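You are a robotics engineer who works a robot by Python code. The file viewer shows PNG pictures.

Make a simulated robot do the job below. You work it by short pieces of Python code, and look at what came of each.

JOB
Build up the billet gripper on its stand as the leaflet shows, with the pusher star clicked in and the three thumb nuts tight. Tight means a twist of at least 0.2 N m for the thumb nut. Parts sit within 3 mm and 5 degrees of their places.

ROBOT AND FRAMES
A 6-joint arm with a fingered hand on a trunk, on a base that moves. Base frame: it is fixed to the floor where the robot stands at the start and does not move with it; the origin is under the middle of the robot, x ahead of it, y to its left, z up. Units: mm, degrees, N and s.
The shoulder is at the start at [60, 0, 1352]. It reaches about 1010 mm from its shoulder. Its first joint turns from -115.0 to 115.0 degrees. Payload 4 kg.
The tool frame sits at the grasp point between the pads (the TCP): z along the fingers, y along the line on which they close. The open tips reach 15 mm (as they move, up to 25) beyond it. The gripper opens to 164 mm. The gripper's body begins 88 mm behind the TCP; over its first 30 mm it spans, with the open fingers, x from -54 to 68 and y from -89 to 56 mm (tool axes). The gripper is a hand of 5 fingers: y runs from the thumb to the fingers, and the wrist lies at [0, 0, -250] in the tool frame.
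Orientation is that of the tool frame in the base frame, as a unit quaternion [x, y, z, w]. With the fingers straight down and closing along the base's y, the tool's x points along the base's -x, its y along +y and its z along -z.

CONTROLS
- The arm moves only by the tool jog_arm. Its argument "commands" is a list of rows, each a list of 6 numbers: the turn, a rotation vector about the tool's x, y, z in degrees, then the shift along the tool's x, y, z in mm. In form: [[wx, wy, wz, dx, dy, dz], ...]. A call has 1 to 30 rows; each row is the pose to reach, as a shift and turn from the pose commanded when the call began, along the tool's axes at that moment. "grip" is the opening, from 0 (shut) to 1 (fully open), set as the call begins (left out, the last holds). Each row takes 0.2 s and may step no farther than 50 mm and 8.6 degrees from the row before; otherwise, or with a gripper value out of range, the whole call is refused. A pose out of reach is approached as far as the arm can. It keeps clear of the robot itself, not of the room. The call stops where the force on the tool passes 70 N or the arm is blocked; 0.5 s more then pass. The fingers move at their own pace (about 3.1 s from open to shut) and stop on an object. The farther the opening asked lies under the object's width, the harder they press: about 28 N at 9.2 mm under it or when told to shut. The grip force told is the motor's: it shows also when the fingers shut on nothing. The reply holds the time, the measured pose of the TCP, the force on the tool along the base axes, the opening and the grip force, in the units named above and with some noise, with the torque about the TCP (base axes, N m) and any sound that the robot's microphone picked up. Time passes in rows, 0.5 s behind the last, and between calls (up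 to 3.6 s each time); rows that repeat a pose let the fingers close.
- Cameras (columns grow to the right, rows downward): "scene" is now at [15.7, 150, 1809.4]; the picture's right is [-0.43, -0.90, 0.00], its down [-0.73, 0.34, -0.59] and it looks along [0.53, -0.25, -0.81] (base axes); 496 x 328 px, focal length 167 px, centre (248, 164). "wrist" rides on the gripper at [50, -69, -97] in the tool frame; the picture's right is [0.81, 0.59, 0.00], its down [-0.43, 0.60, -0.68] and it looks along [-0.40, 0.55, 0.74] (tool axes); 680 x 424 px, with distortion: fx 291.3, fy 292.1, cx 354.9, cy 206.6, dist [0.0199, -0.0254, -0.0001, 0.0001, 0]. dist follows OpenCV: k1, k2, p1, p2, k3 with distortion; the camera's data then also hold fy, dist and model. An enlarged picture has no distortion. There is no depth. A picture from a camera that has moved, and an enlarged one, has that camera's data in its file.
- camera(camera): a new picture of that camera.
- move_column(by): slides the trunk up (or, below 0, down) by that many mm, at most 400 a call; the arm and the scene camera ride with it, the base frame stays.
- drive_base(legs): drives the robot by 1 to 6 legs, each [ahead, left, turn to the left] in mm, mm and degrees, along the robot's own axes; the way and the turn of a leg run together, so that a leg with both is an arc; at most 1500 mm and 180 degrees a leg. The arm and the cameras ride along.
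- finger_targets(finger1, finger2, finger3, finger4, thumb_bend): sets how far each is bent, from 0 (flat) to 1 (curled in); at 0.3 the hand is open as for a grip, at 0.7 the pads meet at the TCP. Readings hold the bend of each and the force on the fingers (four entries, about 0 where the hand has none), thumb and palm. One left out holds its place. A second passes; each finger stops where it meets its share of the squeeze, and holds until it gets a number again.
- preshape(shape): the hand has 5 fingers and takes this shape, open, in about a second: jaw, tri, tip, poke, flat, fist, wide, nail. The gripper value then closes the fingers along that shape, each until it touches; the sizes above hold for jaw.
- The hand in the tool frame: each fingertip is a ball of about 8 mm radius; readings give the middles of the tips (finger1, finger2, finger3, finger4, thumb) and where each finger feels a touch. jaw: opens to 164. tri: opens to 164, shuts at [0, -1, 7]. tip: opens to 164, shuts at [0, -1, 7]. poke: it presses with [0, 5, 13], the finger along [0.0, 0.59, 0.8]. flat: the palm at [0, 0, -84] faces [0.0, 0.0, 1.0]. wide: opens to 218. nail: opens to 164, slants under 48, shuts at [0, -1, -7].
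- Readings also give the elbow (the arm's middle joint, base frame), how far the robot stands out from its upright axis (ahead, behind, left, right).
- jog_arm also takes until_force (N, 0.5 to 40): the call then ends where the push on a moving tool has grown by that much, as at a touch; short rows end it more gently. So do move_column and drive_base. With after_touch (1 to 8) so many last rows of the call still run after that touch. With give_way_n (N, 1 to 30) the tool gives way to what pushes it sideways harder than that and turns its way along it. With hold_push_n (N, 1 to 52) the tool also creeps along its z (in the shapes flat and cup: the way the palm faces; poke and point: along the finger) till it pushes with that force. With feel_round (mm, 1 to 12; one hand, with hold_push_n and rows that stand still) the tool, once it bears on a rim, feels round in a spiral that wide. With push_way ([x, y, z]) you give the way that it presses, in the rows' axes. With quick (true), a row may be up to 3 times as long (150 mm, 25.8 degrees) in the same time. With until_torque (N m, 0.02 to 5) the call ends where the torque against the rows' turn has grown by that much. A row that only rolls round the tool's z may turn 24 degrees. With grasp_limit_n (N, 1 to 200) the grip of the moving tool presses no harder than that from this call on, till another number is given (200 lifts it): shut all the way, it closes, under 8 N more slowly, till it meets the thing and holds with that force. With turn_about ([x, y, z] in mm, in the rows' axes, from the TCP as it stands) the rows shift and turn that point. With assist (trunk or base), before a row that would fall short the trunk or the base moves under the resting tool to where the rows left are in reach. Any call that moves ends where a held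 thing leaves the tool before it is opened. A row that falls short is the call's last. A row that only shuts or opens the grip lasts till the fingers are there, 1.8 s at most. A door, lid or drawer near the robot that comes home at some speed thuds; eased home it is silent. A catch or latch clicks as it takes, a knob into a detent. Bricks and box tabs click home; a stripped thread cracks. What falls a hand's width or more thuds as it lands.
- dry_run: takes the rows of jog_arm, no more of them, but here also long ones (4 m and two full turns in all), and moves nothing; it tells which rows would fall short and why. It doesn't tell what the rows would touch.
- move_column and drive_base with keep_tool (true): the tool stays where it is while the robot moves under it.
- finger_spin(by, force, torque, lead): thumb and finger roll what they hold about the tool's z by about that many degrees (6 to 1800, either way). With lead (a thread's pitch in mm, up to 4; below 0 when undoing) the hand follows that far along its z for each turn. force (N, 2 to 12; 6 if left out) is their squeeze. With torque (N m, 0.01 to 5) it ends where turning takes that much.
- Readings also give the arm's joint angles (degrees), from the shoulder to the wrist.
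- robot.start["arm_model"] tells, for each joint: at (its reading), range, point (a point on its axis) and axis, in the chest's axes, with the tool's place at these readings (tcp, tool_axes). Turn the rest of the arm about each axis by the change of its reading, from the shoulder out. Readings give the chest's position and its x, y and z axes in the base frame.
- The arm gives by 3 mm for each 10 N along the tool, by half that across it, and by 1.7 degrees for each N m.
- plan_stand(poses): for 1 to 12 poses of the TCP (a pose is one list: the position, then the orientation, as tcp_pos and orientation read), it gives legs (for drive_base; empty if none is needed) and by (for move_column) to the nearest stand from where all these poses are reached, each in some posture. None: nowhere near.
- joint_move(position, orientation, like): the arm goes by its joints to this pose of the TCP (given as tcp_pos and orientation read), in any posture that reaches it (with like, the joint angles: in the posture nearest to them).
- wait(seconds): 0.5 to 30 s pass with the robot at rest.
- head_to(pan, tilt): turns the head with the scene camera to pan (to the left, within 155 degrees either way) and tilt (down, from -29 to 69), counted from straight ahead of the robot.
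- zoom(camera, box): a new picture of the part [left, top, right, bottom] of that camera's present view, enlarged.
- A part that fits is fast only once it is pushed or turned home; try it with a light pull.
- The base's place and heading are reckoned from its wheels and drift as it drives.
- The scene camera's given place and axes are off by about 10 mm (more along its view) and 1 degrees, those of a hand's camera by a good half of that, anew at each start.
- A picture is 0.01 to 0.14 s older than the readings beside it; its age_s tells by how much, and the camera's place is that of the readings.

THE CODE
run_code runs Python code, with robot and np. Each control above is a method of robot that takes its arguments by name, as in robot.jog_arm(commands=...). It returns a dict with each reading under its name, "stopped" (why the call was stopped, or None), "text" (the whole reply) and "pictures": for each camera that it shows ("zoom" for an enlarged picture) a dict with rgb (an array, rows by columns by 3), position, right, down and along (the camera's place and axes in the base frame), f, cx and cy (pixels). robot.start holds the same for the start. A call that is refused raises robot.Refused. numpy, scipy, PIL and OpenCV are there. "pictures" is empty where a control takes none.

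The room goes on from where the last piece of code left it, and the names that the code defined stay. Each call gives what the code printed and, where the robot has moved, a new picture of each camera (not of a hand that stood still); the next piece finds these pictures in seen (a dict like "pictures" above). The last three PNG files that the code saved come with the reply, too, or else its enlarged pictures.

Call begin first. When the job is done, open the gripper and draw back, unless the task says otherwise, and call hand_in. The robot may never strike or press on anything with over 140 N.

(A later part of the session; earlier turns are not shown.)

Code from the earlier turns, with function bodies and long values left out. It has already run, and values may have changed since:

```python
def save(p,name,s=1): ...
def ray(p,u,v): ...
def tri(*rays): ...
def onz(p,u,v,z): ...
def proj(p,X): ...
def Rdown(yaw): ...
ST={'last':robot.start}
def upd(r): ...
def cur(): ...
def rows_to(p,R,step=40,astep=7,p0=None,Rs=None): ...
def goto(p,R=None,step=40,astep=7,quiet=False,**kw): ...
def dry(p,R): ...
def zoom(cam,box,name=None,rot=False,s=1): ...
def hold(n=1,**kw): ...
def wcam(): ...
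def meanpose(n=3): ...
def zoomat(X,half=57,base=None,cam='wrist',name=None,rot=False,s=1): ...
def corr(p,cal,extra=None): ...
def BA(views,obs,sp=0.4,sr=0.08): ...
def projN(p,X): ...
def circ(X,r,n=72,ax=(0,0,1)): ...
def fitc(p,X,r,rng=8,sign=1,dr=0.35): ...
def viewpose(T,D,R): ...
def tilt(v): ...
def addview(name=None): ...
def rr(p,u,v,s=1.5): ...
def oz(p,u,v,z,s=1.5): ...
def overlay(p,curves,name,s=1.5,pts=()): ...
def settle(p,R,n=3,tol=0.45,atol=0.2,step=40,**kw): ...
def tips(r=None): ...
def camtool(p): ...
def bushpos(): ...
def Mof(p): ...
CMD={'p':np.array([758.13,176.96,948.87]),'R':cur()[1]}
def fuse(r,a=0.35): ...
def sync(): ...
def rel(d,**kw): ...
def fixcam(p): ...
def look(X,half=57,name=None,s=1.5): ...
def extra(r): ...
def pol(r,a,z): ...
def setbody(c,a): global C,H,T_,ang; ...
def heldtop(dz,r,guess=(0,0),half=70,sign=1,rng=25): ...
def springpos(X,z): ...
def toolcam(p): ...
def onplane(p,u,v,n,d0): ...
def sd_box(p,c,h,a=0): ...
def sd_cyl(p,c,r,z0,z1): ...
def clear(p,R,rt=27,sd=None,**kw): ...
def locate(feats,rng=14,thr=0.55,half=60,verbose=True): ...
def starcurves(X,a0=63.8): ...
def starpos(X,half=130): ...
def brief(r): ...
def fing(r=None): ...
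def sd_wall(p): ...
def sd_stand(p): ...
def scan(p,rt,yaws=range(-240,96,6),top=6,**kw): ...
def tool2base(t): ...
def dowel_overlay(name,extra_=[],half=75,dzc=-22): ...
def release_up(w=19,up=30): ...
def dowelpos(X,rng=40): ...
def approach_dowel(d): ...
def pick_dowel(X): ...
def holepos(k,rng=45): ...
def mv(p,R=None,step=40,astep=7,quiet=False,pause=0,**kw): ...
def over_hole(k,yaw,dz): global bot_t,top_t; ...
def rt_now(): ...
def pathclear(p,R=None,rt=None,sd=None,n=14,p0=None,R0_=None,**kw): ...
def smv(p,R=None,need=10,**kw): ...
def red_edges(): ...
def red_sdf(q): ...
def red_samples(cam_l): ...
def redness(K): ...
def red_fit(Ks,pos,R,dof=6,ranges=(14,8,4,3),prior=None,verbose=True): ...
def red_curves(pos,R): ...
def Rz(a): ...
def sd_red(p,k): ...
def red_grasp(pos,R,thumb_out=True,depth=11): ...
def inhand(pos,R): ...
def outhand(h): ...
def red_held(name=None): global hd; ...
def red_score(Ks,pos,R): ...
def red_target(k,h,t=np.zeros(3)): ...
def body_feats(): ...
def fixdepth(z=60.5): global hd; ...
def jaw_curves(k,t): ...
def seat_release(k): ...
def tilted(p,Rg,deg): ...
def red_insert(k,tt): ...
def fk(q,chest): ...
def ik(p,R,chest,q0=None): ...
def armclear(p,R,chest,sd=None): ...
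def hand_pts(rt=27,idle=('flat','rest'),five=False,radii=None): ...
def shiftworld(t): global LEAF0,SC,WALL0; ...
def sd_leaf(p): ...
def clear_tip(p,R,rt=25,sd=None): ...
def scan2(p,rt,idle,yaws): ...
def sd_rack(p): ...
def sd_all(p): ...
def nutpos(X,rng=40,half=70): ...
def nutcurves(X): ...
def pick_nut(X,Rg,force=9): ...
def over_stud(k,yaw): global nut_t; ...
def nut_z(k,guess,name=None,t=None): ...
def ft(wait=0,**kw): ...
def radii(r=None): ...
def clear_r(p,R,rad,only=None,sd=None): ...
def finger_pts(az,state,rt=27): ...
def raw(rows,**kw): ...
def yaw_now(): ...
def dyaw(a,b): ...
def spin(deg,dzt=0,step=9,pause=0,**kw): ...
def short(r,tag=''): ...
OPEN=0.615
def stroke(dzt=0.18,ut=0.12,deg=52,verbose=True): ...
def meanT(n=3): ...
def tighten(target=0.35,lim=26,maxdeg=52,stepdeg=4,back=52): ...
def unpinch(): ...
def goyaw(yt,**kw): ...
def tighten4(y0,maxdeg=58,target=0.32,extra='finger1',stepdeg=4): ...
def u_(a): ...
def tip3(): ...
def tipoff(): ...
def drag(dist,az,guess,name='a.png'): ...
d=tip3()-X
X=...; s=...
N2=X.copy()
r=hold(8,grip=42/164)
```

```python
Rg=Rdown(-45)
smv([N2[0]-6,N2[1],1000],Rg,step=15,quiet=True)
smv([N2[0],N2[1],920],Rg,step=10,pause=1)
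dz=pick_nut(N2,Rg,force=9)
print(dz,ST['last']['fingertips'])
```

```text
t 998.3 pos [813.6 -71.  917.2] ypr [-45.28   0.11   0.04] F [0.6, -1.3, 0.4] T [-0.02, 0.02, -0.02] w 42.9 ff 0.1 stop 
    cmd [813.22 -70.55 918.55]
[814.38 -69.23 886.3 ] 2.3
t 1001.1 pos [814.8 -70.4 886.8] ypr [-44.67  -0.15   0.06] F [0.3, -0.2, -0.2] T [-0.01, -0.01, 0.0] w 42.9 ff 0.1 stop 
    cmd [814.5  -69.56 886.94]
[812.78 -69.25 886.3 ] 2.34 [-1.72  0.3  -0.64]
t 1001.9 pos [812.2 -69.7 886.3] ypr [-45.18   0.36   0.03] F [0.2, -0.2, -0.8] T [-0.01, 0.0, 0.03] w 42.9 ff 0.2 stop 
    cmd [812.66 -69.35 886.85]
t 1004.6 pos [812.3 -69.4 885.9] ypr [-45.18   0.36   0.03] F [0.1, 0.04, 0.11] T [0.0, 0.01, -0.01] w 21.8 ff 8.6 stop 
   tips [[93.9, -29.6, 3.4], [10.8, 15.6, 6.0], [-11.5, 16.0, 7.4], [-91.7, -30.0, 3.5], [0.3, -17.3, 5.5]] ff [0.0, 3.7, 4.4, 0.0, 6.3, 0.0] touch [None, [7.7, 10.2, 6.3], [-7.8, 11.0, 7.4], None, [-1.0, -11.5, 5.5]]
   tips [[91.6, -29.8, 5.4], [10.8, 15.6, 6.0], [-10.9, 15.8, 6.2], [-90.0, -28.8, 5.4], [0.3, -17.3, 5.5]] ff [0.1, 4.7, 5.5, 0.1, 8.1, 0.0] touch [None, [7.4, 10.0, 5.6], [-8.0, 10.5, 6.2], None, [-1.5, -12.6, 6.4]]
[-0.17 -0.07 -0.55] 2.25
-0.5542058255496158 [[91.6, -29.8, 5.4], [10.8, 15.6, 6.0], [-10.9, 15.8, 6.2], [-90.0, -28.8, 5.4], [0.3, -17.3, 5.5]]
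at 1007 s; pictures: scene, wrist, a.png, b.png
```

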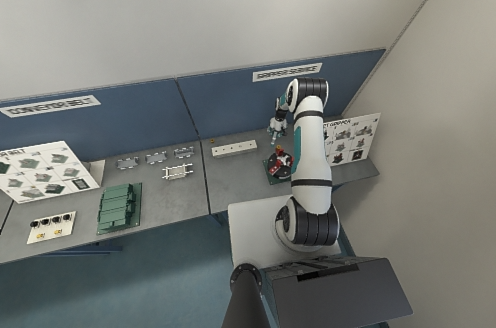

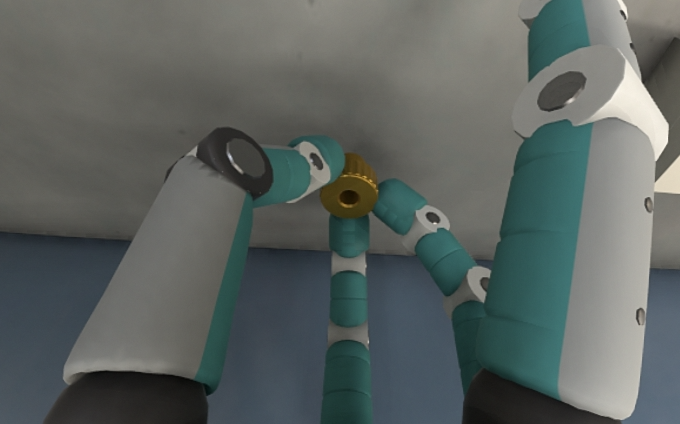

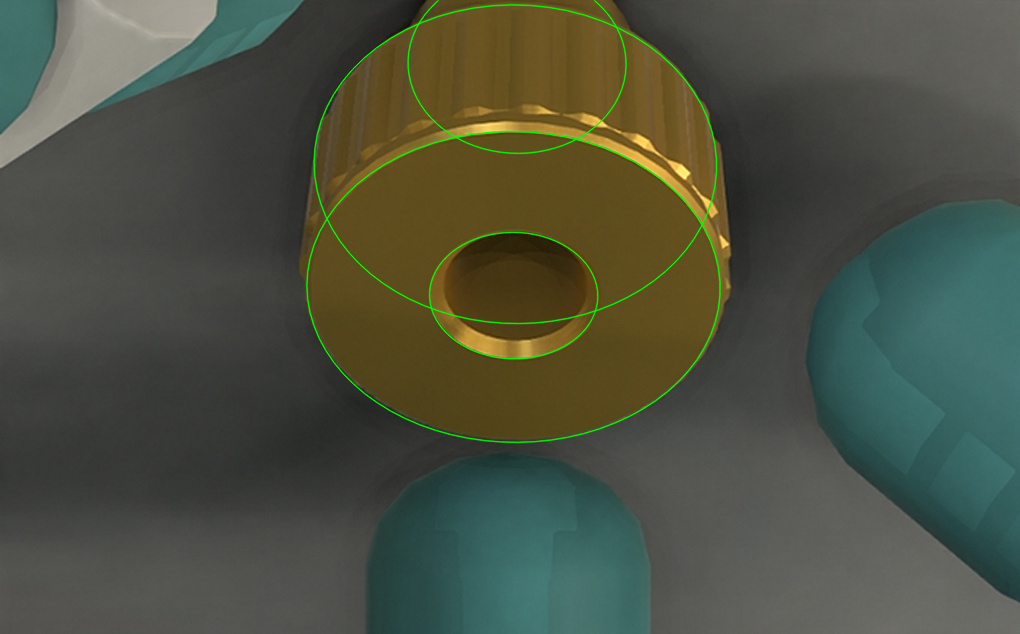

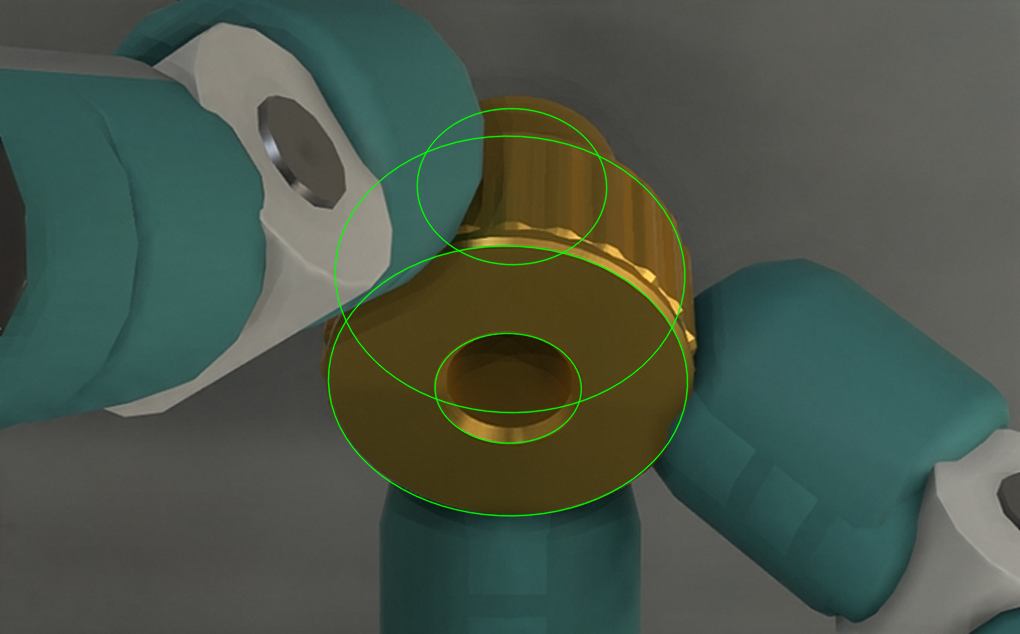

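```python
rel([0,0,-23.5],step=4,pause=1,until_force=2)
r=ft(1.5,finger1=0,finger4=0); fing(); print(r['bend'],r['shape'])
r=hold(3); fing()
```

```text
t 1008.2 pos [812.1 -69.4 888.9] ypr [-45.18   0.36   0.03] F [0.4, 0.2, 0.1] T [0.03, -0.02, 0.01] w 20.9 ff 9.3 stop 
    cmd [812.4  -69.16 888.57]
   tips [[98.8, -32.4, -0.9], [9.5, 14.4, 5.5], [-12.0, 16.4, 6.3], [-102.0, -33.2, -2.0], [0.3, -17.3, 5.5]] ff [0.0, 4.9, 4.9, 0.0, 7.2, 0.1] touch [None, [7.7, 10.2, 5.7], [-8.2, 11.3, 6.8], None, [-1.8, -10.7, 5.7]]
[0.18, 0.65, 0.64, 0.17, 0.65] fingers
   tips [[98.8, -32.4, -0.9], [9.5, 14.4, 5.5], [-12.0, 16.4, 6.3], [-102.0, -33.2, -2.0], [0.3, -17.3, 5.5]] ff [0.0, 4.8, 4.8, 0.0, 7.3, 0.1] touch [None, [7.4, 10.5, 5.8], [-7.3, 10.5, 6.3], None, [-0.9, -10.6, 5.8]]
at 1011 s; pictures: scene, wrist
```

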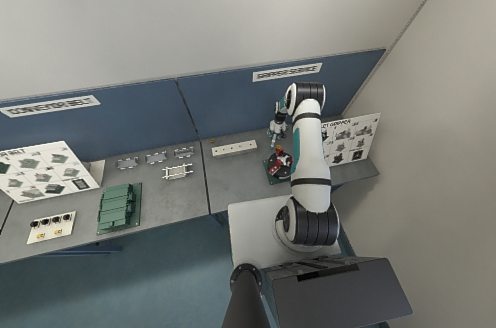

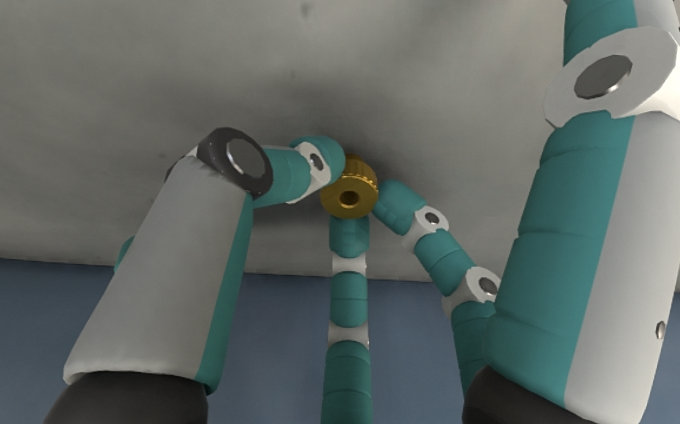

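```python
r=hold(1,grasp_limit_n=13); r=ft(1.0,finger1=0,finger4=0); fing(); print(r['bend'])
rel([0,0,25],step=4,quiet=True); fing()
Xn,s,K=nutpos(CMD['p']+[0,0,dz],36);print(Xn-CMD['p'],s)
K=look(Xn-[0,0,8],80);overlay(K,nutcurves(Xn),'b.png')
print(pathclear([800,-69,1100]), pathclear([700,-40,1110],Rdown(-134),p0=[800,-69,1100]), pathclear([*T_['C'][:2],1085],Rdown(-134),p0=[700,-40,1110],R0_=Rdown(-134)))
```

```text
tips [[111.5, -35.4, -11.3], [9.5, 14.4, 5.5], [-12.0, 16.4, 6.3], [-112.2, -35.6, -10.8], [0.3, -17.3, 5.5]] ff [0.1, 4.8, 4.8, 0.0, 7.2, 0.0] touch [None, [7.6, 10.1, 6.5], [-8.4, 10.9, 6.6], None, [-1.5, -11.1, 6.2]]
[0.0, 0.65, 0.64, 0.01, 0.65]
   tips [[111.5, -35.4, -11.3], [9.5, 14.4, 5.5], [-12.0, 16.4, 6.3], [-112.2, -35.6, -10.8], [0.3, -17.3, 5.5]] ff [0.0, 4.8, 4.9, 0.1, 7.1, 0.1] touch [None, [7.0, 10.3, 5.8], [-7.3, 10.0, 6.1], None, [-1.3, -10.7, 5.6]]
[ 0.24  0.03 -0.55] 2.27
(28.5, 'f1', 0.23) (29.4, 'f4', 0.54) (44.2, 'th', 0.85)
at 1016 s; pictures: scene, wrist, b.png
```

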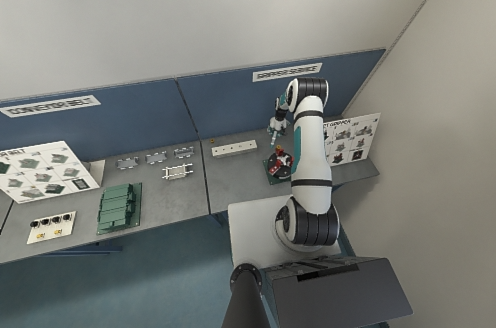

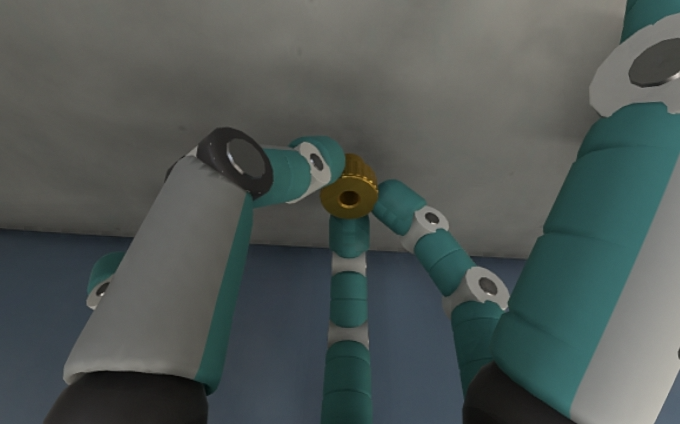

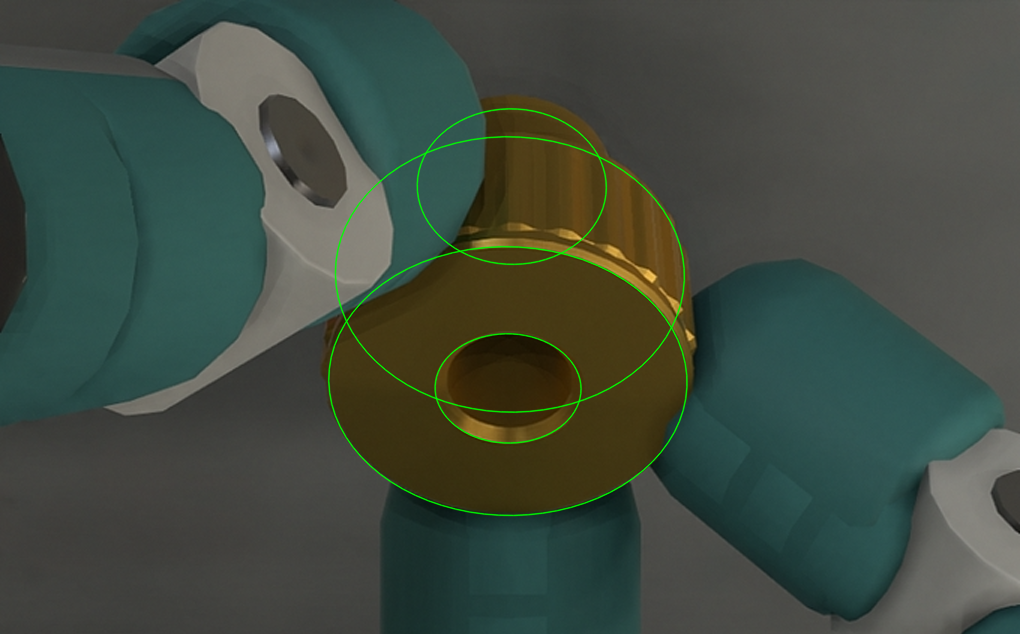

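```python
smv([800,-69,1100],step=15,quiet=True)
smv([700,-40,1110],Rdown(-134),step=20,astep=6,quiet=True)
Xs,Rk,t=over_stud('C',-134)
print([ (y,clear_r([*Xs[:2],1006],Rdown(y),[117,20,20,117,18])) for y in (-146,-140,-134,-128,-122)])
```

```text
t 1025.5 pos [ 535.7 -117.4 1047.5] ypr [-133.84   -0.12    0.3 ] F [-0.4, 0.7, -1.3] T [-0.01, -0.02, -0.01] w 100.0 ff 8.3 stop 
    cmd [ 536.04 -117.   1047.82]
nut [-0.11  0.3   0.55] 2.26
    [ 536.23 -116.78  990.4 ] 0.54 [-0.26  1.    0.  ]
    [546.37 -96.14 982.4 ] 0.56 [-1.47  0.21  0.  ]
    [607.63 -93.88 953.3 ] 0.78 [0.39 1.9  0.  ]
None
stud [-0.52  0.73  0.  ] 0.4370993200370729
[(-146, (-3, 'f1')), (-140, (9, 'th')), (-134, (9, 'th')), (-128, (7, 'f1')), (-122, (-5, 'f1'))]
at 1026 s; pictures: scene, wrist, a.png
```

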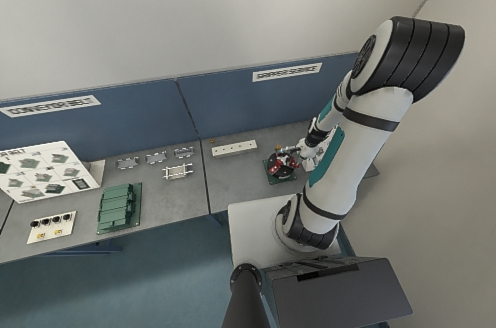

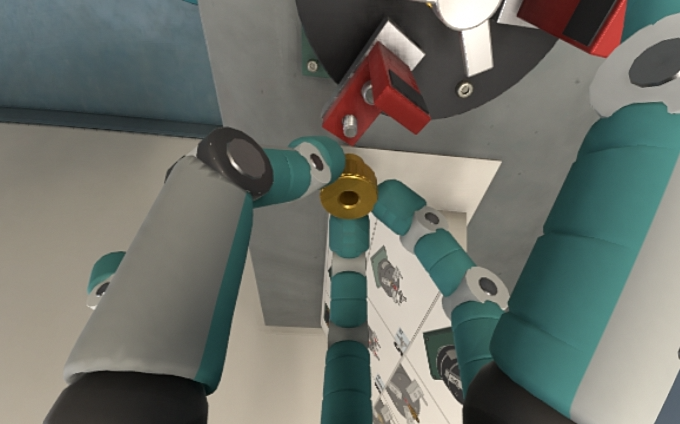

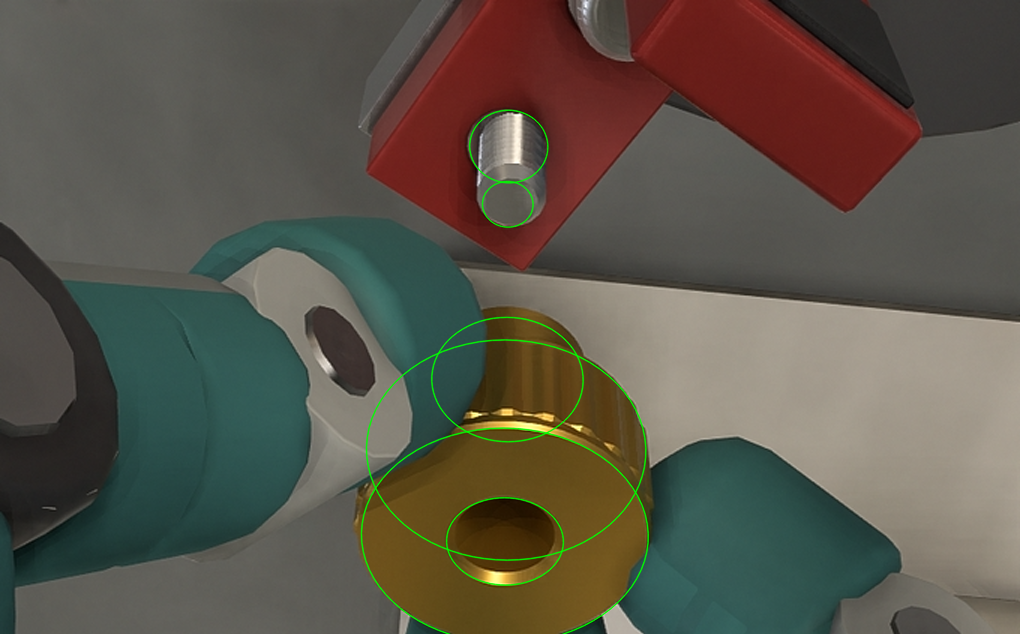

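```python
camdir=np.array([50,-69,0])/np.hypot(50,69)
def lineup():
    p=Xs-Rk.apply(nut_t+0.5*camdir);p[2]=1030
    mv(p,Rk,step=3,pause=2,until_force=3)
    K=look(Xs,57);uv,s=fitc(K,Xs,2.9,25,sign=0,dr=0.25);X2=onz(K,*uv,Xs[2]);print('stud again',X2-Xs,s)
    Xn,s,K=nutpos(CMD['p']+[0,0,dz],30);print('nut-stud',Xn-X2,s)
    K=look(Xs+[0,0,15],90);overlay(K,nutcurves(Xn)+[circ(X2,2.9),circ(X2-[0,0,14],4.75)],'a.png')
    return Xn,X2
Xn,X2=lineup()
```

```text
t 1027.3 pos [ 536.6 -118.4 1030.9] ypr [-133.99    0.11   -0.04] F [-0.12, -0.25, -0.5] T [-0.01, 0.0, -0.01] w 100.0 ff 8.2 stop 
    cmd [ 535.92 -116.84 1030.25]
stud again [0.07 1.78 0.  ] 0.5540833166346188
nut-stud [ 0.28 -2.85 39.29] 2.26
at 1027 s; pictures: scene, wrist, a.png
```

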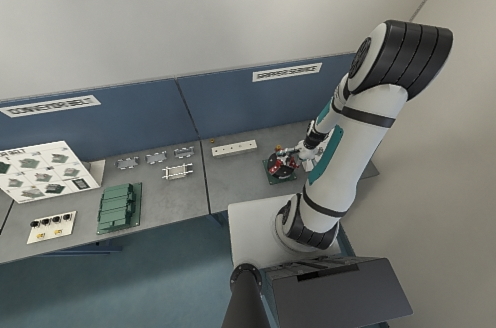

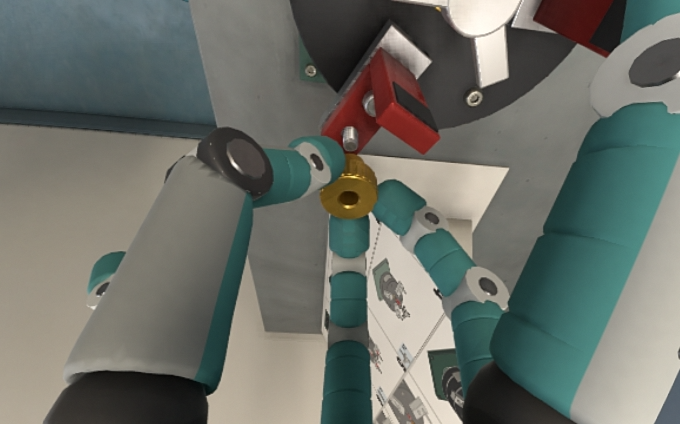

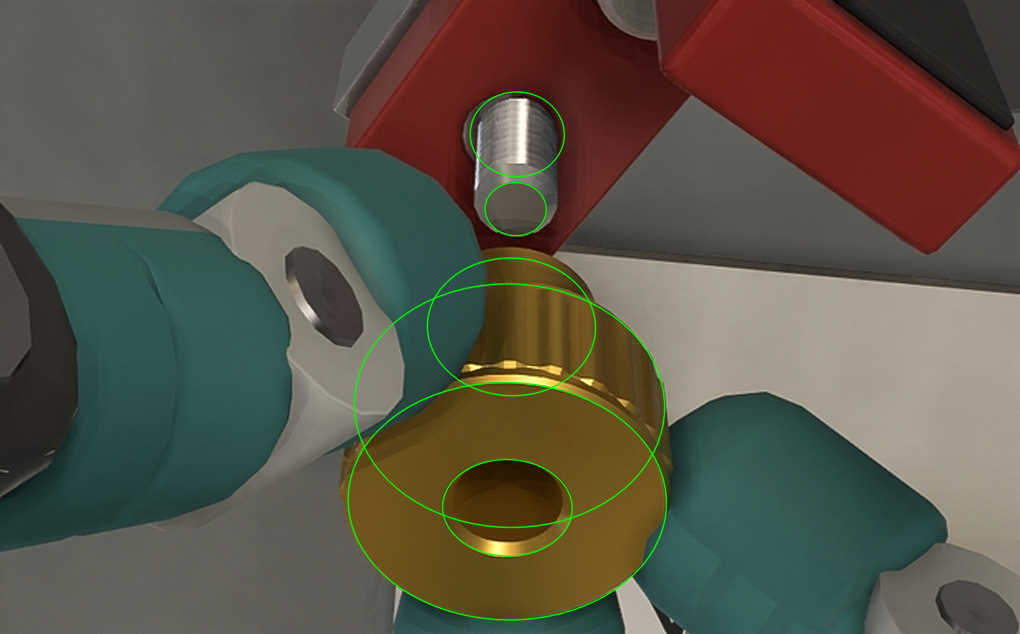

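```python
rel([-0.2,2.0,-2],step=1.5,pause=2,until_force=3)
def check(name='a.png'):
    K=look(Xs,57);uv,s=fitc(K,Xs+[0,1.5,0],2.9,25,sign=0,dr=0.25);X2=onz(K,*uv,Xs[2]);print('stud again',X2-Xs,s)
    Xn,s,K=nutpos(CMD['p']+[0,0,dz],30);print('nut-stud',Xn-X2,s)
    K=look(Xs+[0,0,15],90);overlay(K,nutcurves(Xn)+[circ(X2,2.9),circ(X2-[0,0,14],4.75)],name)
    return Xn,X2
Xn,X2=check()
```

```text
t 1028.3 pos [ 535.6 -116.2 1028.5] ypr [-133.99    0.11   -0.04] F [-0.03, 0.0, -0.98] T [0.01, 0.01, 0.01] w 100.0 ff 7.5 stop 
    cmd [ 535.69 -115.13 1028.3 ]
stud again [1.76 3.26 0.  ] 0.4742908656028227
nut-stud [-1.68 -2.63 37.35] 2.24
at 1028 s; pictures: scene, wrist, a.png
```

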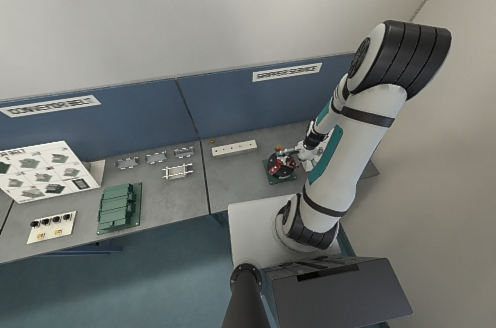

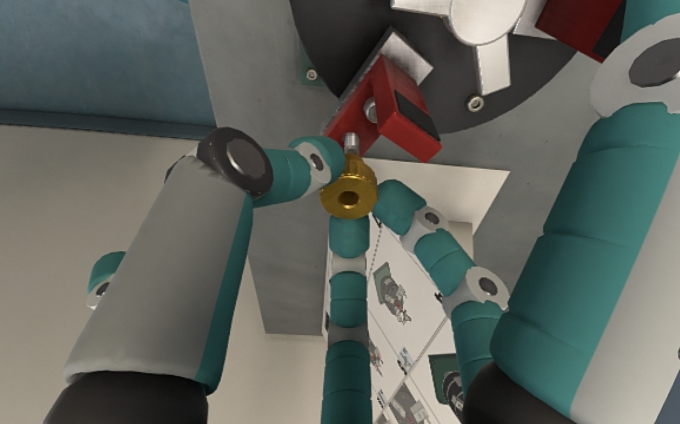

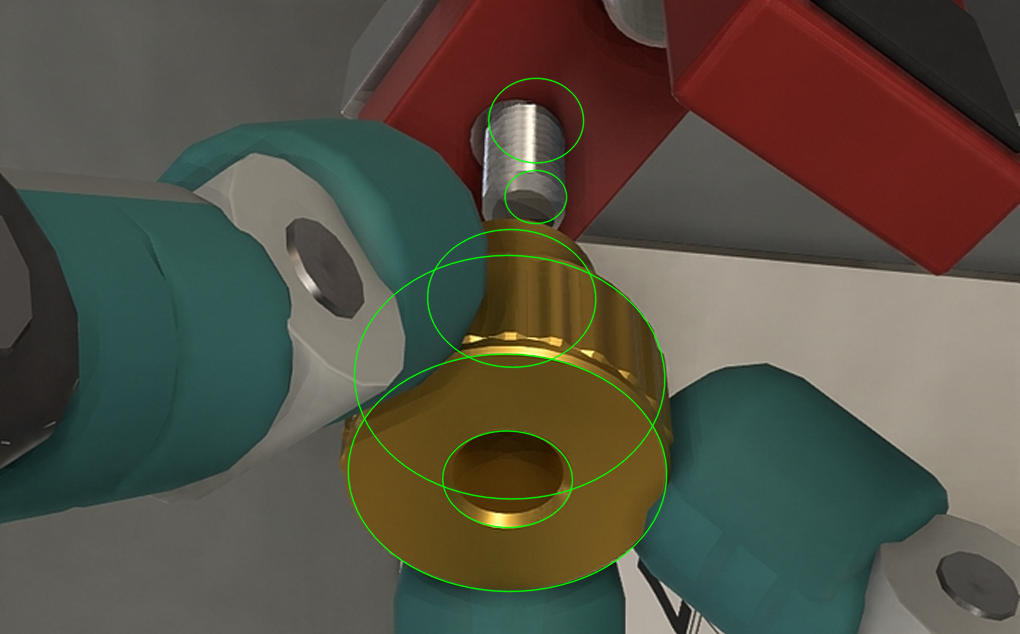

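```python
rel([0.7,0,-9],step=1.5,pause=1,until_force=3)
K=look(Xs+[0,0,12],80,name='a.png')
r=rel([0,0,1004-CMD['p'][2]],step=1,pause=1,until_force=3); fing()
K=look(Xs+[0,0,8],80,name='b.png')
```

```text
t 1030.3 pos [ 534.9 -114.3 1019.8] ypr [-133.99    0.11   -0.04] F [0.2, 1.0, -0.5] T [0.0, -0.02, 0.0] w 100.0 ff 8.3 stop 
    cmd [ 536.04 -114.93 1019.42]
t 1033.2 pos [ 536.6 -113.8 1007.6] ypr [-133.99    0.11   -0.04] F [1.4, -0.5, -0.8] T [-0.02, -0.02, 0.01] w 100.0 ff 8.9 stop stopped in row 12: the force on the tool changed by as much as was ask
    cmd [ 536.04 -114.93 1007.85]
   tips [[111.5, -35.4, -11.3], [9.5, 14.4, 5.5], [-11.9, 16.0, 5.7], [-111.2, -36.7, -10.8], [0.3, -17.3, 5.5]] ff [0.0, 4.8, 5.1, 0.0, 6.8, 0.0] touch [None, [7.6, 10.1, 5.6], [-7.3, 12.5, 5.8], None, [-0.3, -11.3, 4.9]]
at 1033 s; pictures: scene, wrist, a.png, b.png
```

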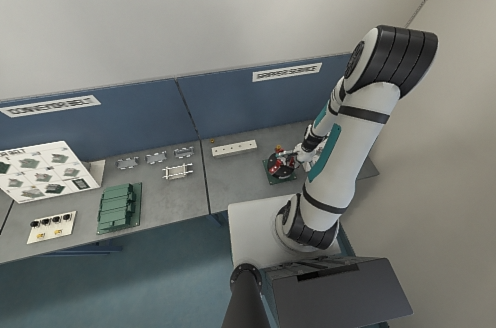

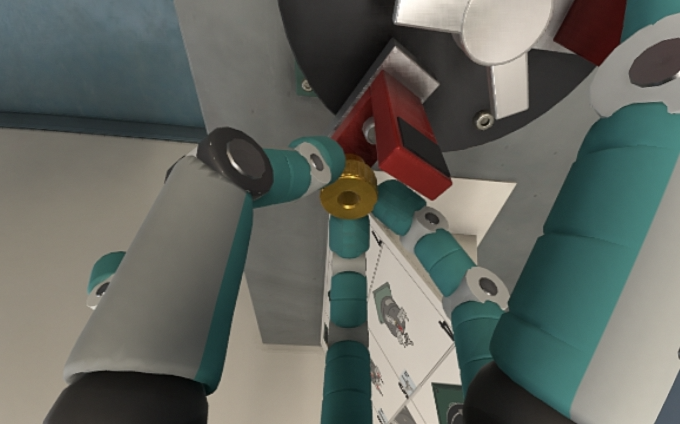

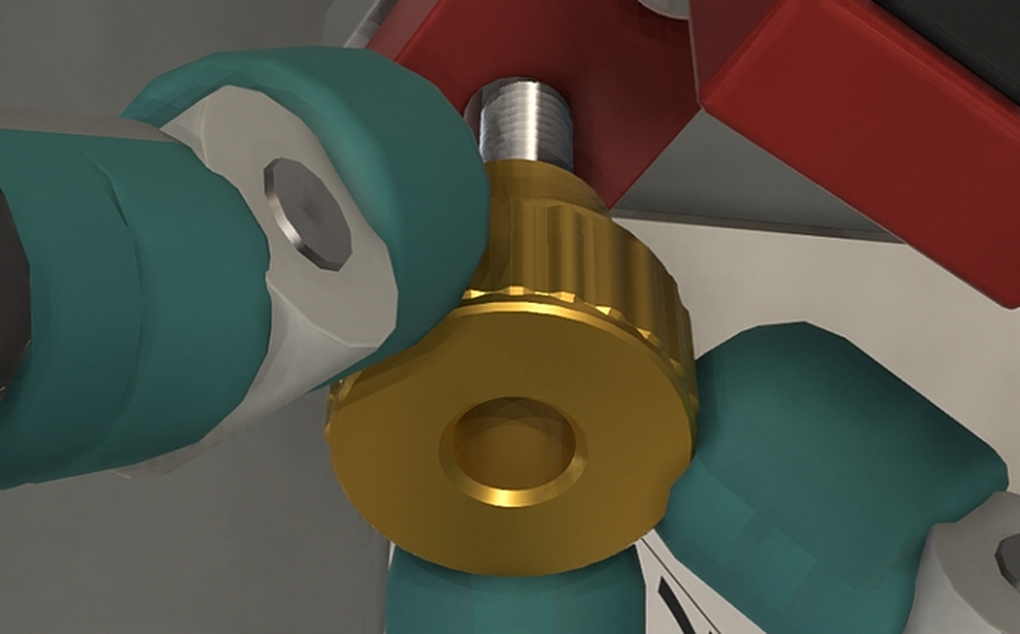

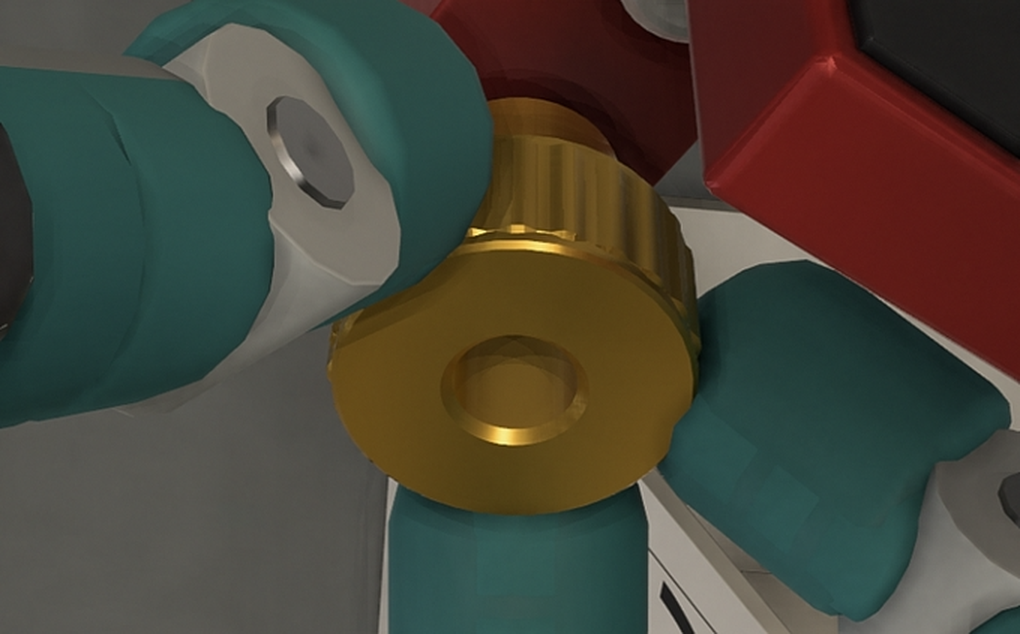

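```python
r=rel([0,0,-3.5],step=0.5,pause=1,until_force=4); fing()
print(meanT(2)[:2])
```

```text
t 1035.7 pos [ 536.6 -113.7 1007.3] ypr [-133.99    0.11   -0.04] F [1.1, -0.6, 1.1] T [0.01, 0.0, 0.0] w 100.0 ff 9.2 stop stopped in row 9: the force on the tool changed by as much as was aske
    cmd [ 536.04 -114.93 1005.79]
   tips [[111.5, -35.4, -11.3], [9.5, 14.4, 5.5], [-11.9, 16.0, 5.7], [-111.2, -36.7, -10.8], [-0.9, -16.1, 6.0]] ff [0.0, 5.1, 5.5, 0.0, 7.5, 0.0] touch [None, [7.3, 10.2, 6.2], [-8.1, 11.9, 5.8], None, [-1.3, -11.3, 6.1]]
(array([-0.01,  0.01, -0.01]), array([ 0.2, -0.6,  0.7]))
at 1037 s; pictures: scene, wrist
```

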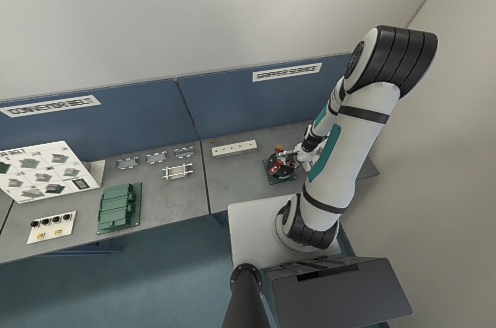

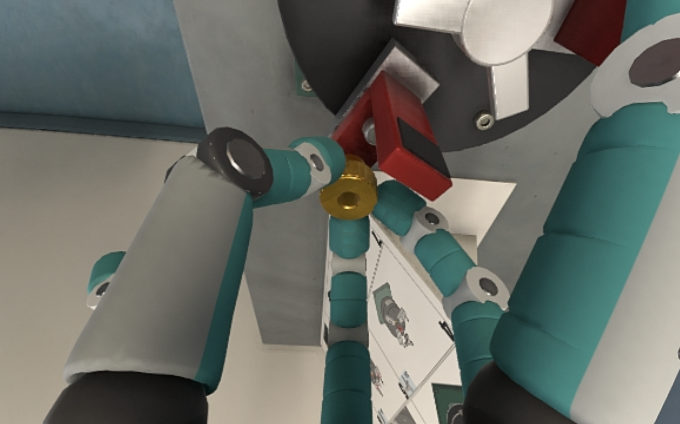

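```python
ft(0,finger2=OPEN,finger3=OPEN,thumb_bend=OPEN); r=hold(2); short(r,'open')
Xn,s,K=nutpos([*CMD['p'][:2],1006],30);print(Xn,CMD['p'],s)
pC=CMD['p'].copy()
mv(CMD['p']+[0,0,75],step=6,until_force=4)
hold(1,grasp_limit_n=200)
ft(0,finger2=.54,finger3=.54,thumb_bend=.54,finger4=.45)
r=ft(2.5,finger1=1.0);print(r['bend'],radii(r))
r=ft(0.5,finger2=OPEN,finger3=OPEN,thumb_bend=OPEN);print(r['bend'],radii(r))
for y in range(-100,-170,-5): print(y, clear_r([*pC[:2],1003.7],Rdown(y),[-1,26.5,26.5,58.7,26.5]))
```

```text
open t 1038.1 yaw -134.0 F [0.45, 0.61, -0.32] T [-0.01, 0.01, 0.06] ff [0.0, 0.0, 0.0, 0.0, 0.0] r [117.0, 26.8, 27.1, 117.1, 25.6]  []
Traceback (most recent call last):
  File "code148", line 2, in <module>
    Xn,s,K=nutpos([*CMD['p'][:2],1006],30);print(Xn,CMD['p'],s)
           ~~~~~~^^^^^^^^^^^^^^^^^^^^^^^^^
  File "code103", line 10, in nutpos
    rings=[ring(circ(X,5.1)),ring(circ(X-[0,0,.9],4.2)),ring(circ(X,12.5))]
                                       ~^~~~~~~~~
TypeError: unsupported operand type(s) for -: 'list' and 'list'
at 1038 s; pictures: scene, wrist, 1271_zoom.png
```

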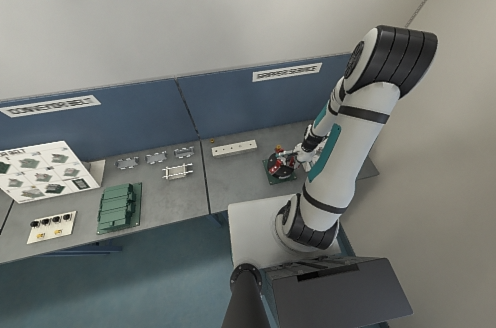

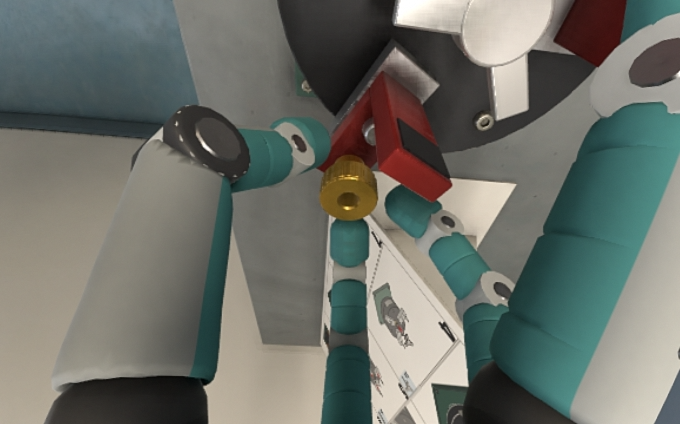

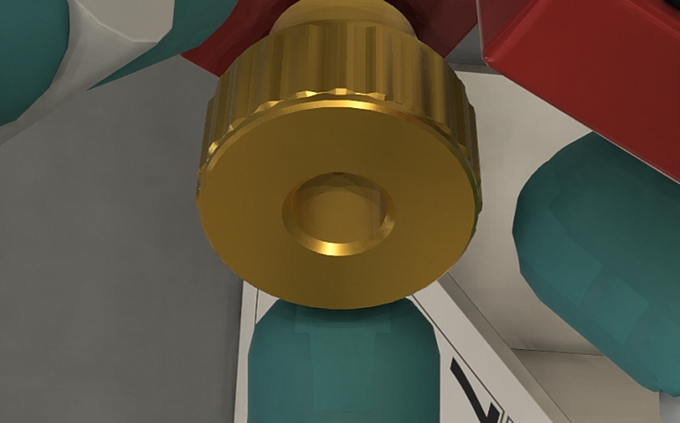

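```python
Xn,s,K=nutpos(np.array([*CMD['p'][:2],1006]),30);print(Xn,CMD['p'],s);overlay(K,nutcurves(Xn),'a.png')
pC=CMD['p'].copy()
mv(CMD['p']+[0,0,75],step=6,until_force=4)
hold(1,grasp_limit_n=200)
ft(0,finger2=.54,finger3=.54,thumb_bend=.54,finger4=.45)
r=ft(2.5,finger1=1.0);print(r['bend'],radii(r))
r=ft(0.5,finger2=OPEN,finger3=OPEN,thumb_bend=OPEN);print(r['bend'],radii(r))
for y in range(-100,-170,-5): print(y, clear_r([*pC[:2],1003.7],Rdown(y),[-1,26.5,26.5,58.7,26.5]))
```

```text
[ 535.94 -115.45 1006.  ] [ 536.04 -114.93 1005.79] 2.16
t 1041.5 pos [ 534.9 -115.5 1082. ] ypr [-133.99   -0.04   -0.11] F [-0.2, -0.1, 0.6] T [-0.01, 0.03, -0.01] w 98.7 ff 0.0 stop 
    cmd [ 535.47 -115.22 1081.4 ]
[0.99, 0.54, 0.54, 0.45, 0.54] [(21.1, -44.0), (41.2, 6.9), (40.3, 6.9), (58.8, 7.4), (39.7, 6.5)]
[1.0, 0.61, 0.61, 0.45, 0.61] [(21.5, -47.0), (26.3, 5.8), (27.7, 7.6), (58.8, 7.4), (26.7, 7.1)]
-100 (1, 'f2')
-105 (4, 'f2')
-110 (6, 'f1')
-115 (5, 'f1')
-120 (5, 'f1')
-125 (5, 'f1')
-130 (5, 'f1')
-135 (5, 'f1')
-140 (5, 'f1')
-145 (5, 'f1')
-150 (5, 'f1')
-155 (5, 'f1')
-160 (6, 'f1')
-165 (4, 'th')
at 1048 s; pictures: scene, wrist, a.png
```

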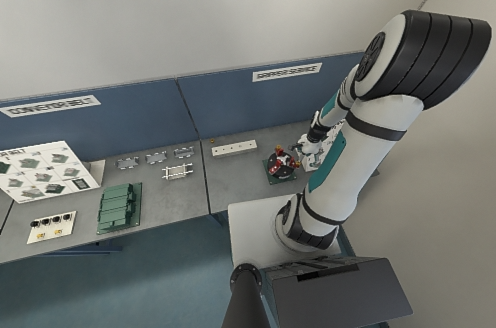

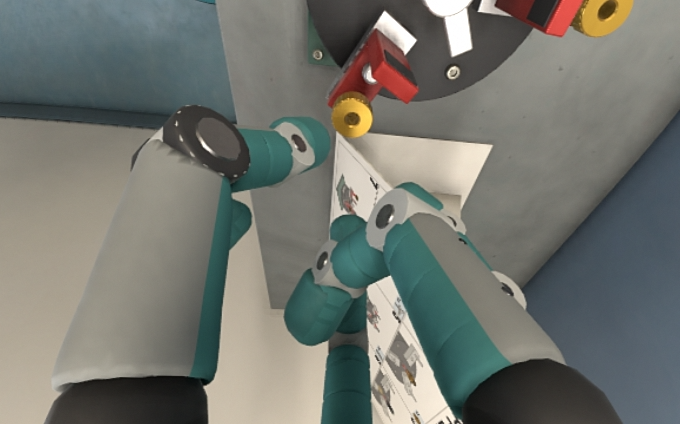

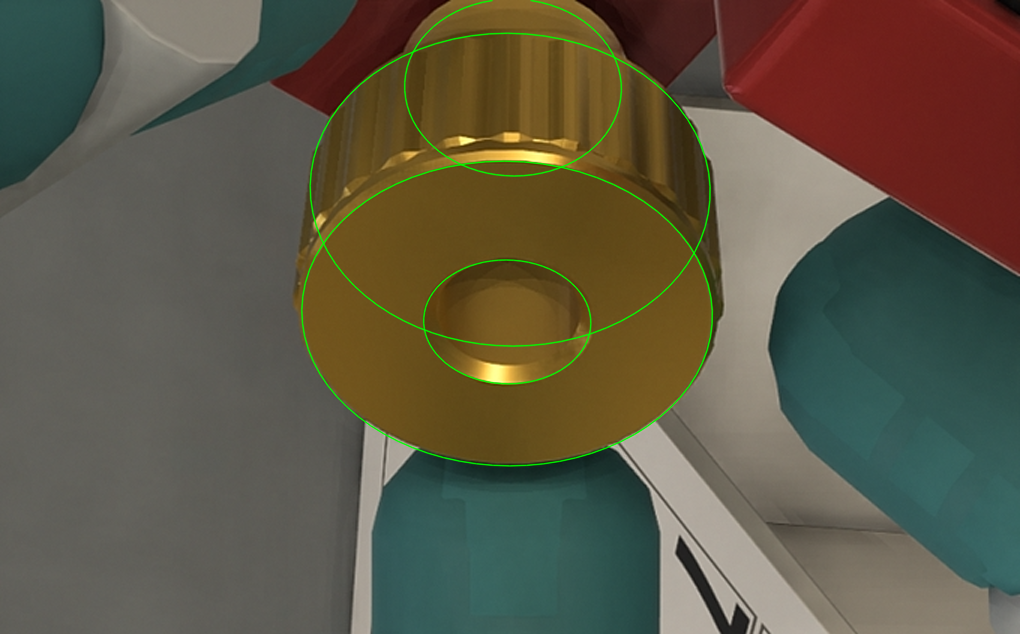

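```python
hold(1,grasp_limit_n=12)
mv([535.9,-115.3,1030],Rdown(-134),step=8,pause=1,until_force=3)
Xn,s,K=nutpos(np.array([535.9,-115.3,1006]),30);print(Xn,CMD['p'],s)
mv([535.9,-115.3,1007.8],Rdown(-134),step=3,pause=1,until_force=3)
Xn,s,K=nutpos(np.array([535.9,-115.3,1006]),30);print(Xn,CMD['p'],s);overlay(K,nutcurves(Xn),'a.png')
Xs=np.array([535.9,-115.3,990.4])
r=goyaw(-160,until_force=4);short(r)
```

```text
t 1051.0 pos [ 537.2 -115.2 1028.8] ypr [-133.99    0.11   -0.04] F [-0.3, 0.7, -0.4] T [-0.02, -0.01, 0.01] w 51.1 ff 0.1 stop 
    cmd [ 536.43 -115.26 1029.51]
[ 535.74 -114.94 1006.  ] [ 536.43 -115.26 1029.51] 2.17
t 1053.0 pos [ 535.3 -114.6 1010.1] ypr [-133.99    0.11   -0.04] F [-0.1, -0.7, -0.4] T [0.0, -0.01, 0.0] w 51.1 ff 0.1 stop 
    cmd [ 535.73 -115.1  1008.46]
[ 536.   -114.22 1006.  ] [ 535.73 -115.1  1008.46] 2.09
 t 1053.9 yaw -160.4 F [0.8, -0.2, 0.1] T [-0.01, 0.01, -0.03] ff [0.1, 0.0, 0.0, 0.0, 0.0] r [21.5, 26.3, 27.7, 58.8, 26.7]  []
at 1054 s; pictures: scene, wrist, a.png
```

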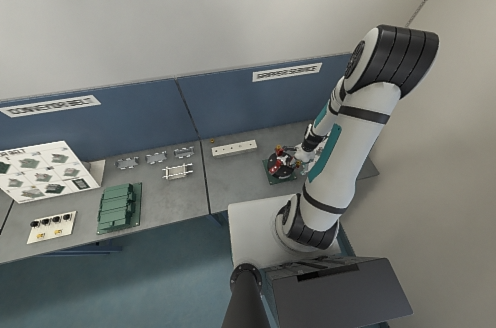

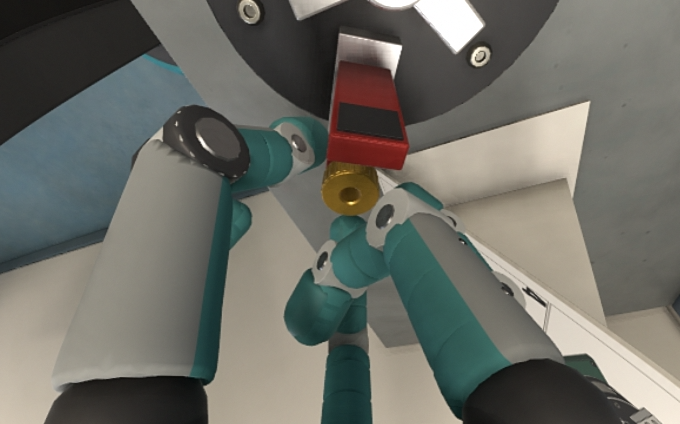

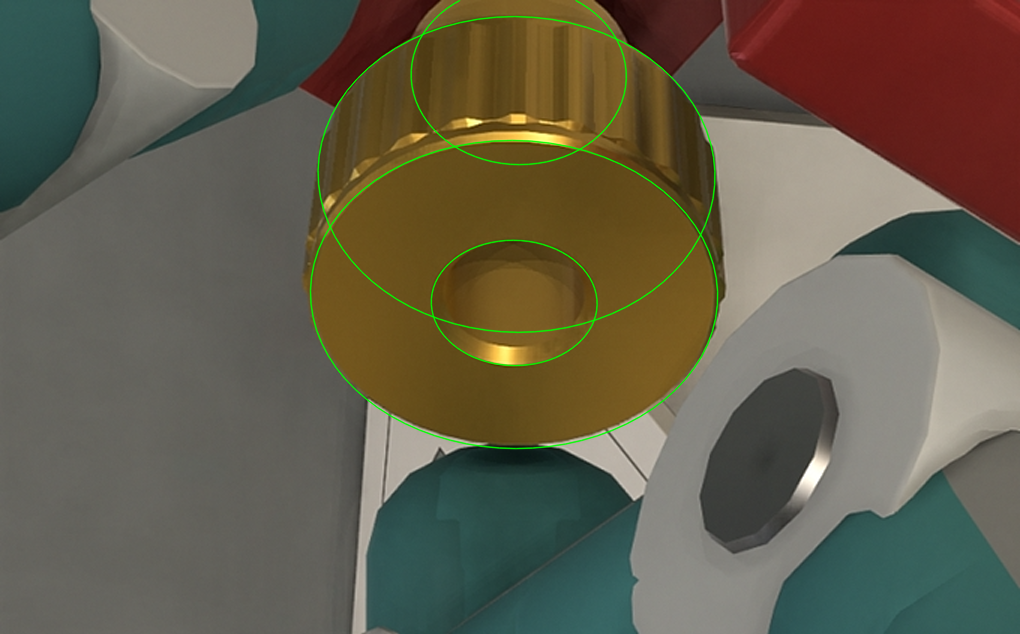

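```python
rel([0,0,-1.2],step=1,quiet=True)
spin(-26,0,step=13); z0=nut_z('C',1006); spin(26,0,step=13)
for i in range(5):
    r=stroke(verbose=(i<2))
    if r['stopped'] or r['ft_torque'][2]>0.1: break
print(CMD['p'],cur()[0])
spin(-26,0,step=13); z1=nut_z('C',1005,'b.png'); spin(26,0,step=13);
```

```text
nut top z 1005.5 lateral [-0.64 -0.09] 2.04
pinch t 1058.7 yaw -108.3 F [-2.96, 0.68, 4.5] T [0.02, 0.06, 0.0] ff [0.0, 2.4, 3.0, 0.0, 7.6] r [21.5, 19.7, 21.0, 58.8, 14.9]  []
turn t 1060.8 yaw -160.1 F [0.65, 5.03, 6.76] T [0.06, -0.03, 0.0] ff [0.0, 3.3, 2.6, 0.0, 8.5] r [21.5, 20.3, 20.0, 58.8, 14.9]  []
open t 1062.4 yaw -160.2 F [0.29, -0.25, -0.01] T [-0.02, -0.03, -0.05] ff [0.0, 0.0, 0.1, 0.0, 0.0] r [21.5, 26.5, 27.4, 58.8, 27.5]  []
pinch t 1065.2 yaw -108.4 F [-2.98, 0.09, 4.55] T [0.05, 0.07, -0.02] ff [0.0, 2.5, 3.2, 0.0, 8.3] r [21.5, 20.0, 19.6, 58.8, 15.5]  []
turn t 1067.3 yaw -160.2 F [-0.17, 2.74, 4.22] T [0.06, -0.02, 0.02] ff [0.0, 3.2, 2.6, 0.1, 7.4] r [21.5, 20.5, 19.5, 58.8, 15.5]  []
open t 1068.9 yaw -160.2 F [0.16, -0.29, 0.05] T [0.02, 0.0, 0.04] ff [0.0, 0.1, 0.0, 0.1, 0.1] r [21.5, 27.3, 27.1, 58.8, 26.9]  []
turn t 1073.8 yaw -159.8 F [0.53, 2.58, 4.13] T [0.02, 0.02, 0.0] ff [0.0, 3.4, 1.8, 0.1, 6.5] r [21.5, 19.1, 20.6, 58.8, 15.2]  []
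turn t 1080.6 yaw -160.0 F [-0.23, 2.76, 5.78] T [0.01, 0.03, 0.03] ff [0.0, 3.3, 2.5, 0.1, 7.0] r [21.5, 19.3, 20.5, 58.8, 14.9]  []
turn t 1087.2 yaw -160.1 F [0.54, 2.07, 1.53] T [0.04, -0.01, 0.01] ff [0.1, 3.4, 1.5, 0.0, 5.3] r [21.5, 19.7, 19.4, 58.8, 15.6]  []
[ 535.78 -114.92 1006.61] [ 535.7 -114.5 1005.4]
nut top z 1005.5 lateral [0.32 0.05] 2.03
at 1090 s; pictures: scene, wrist, b.png
```

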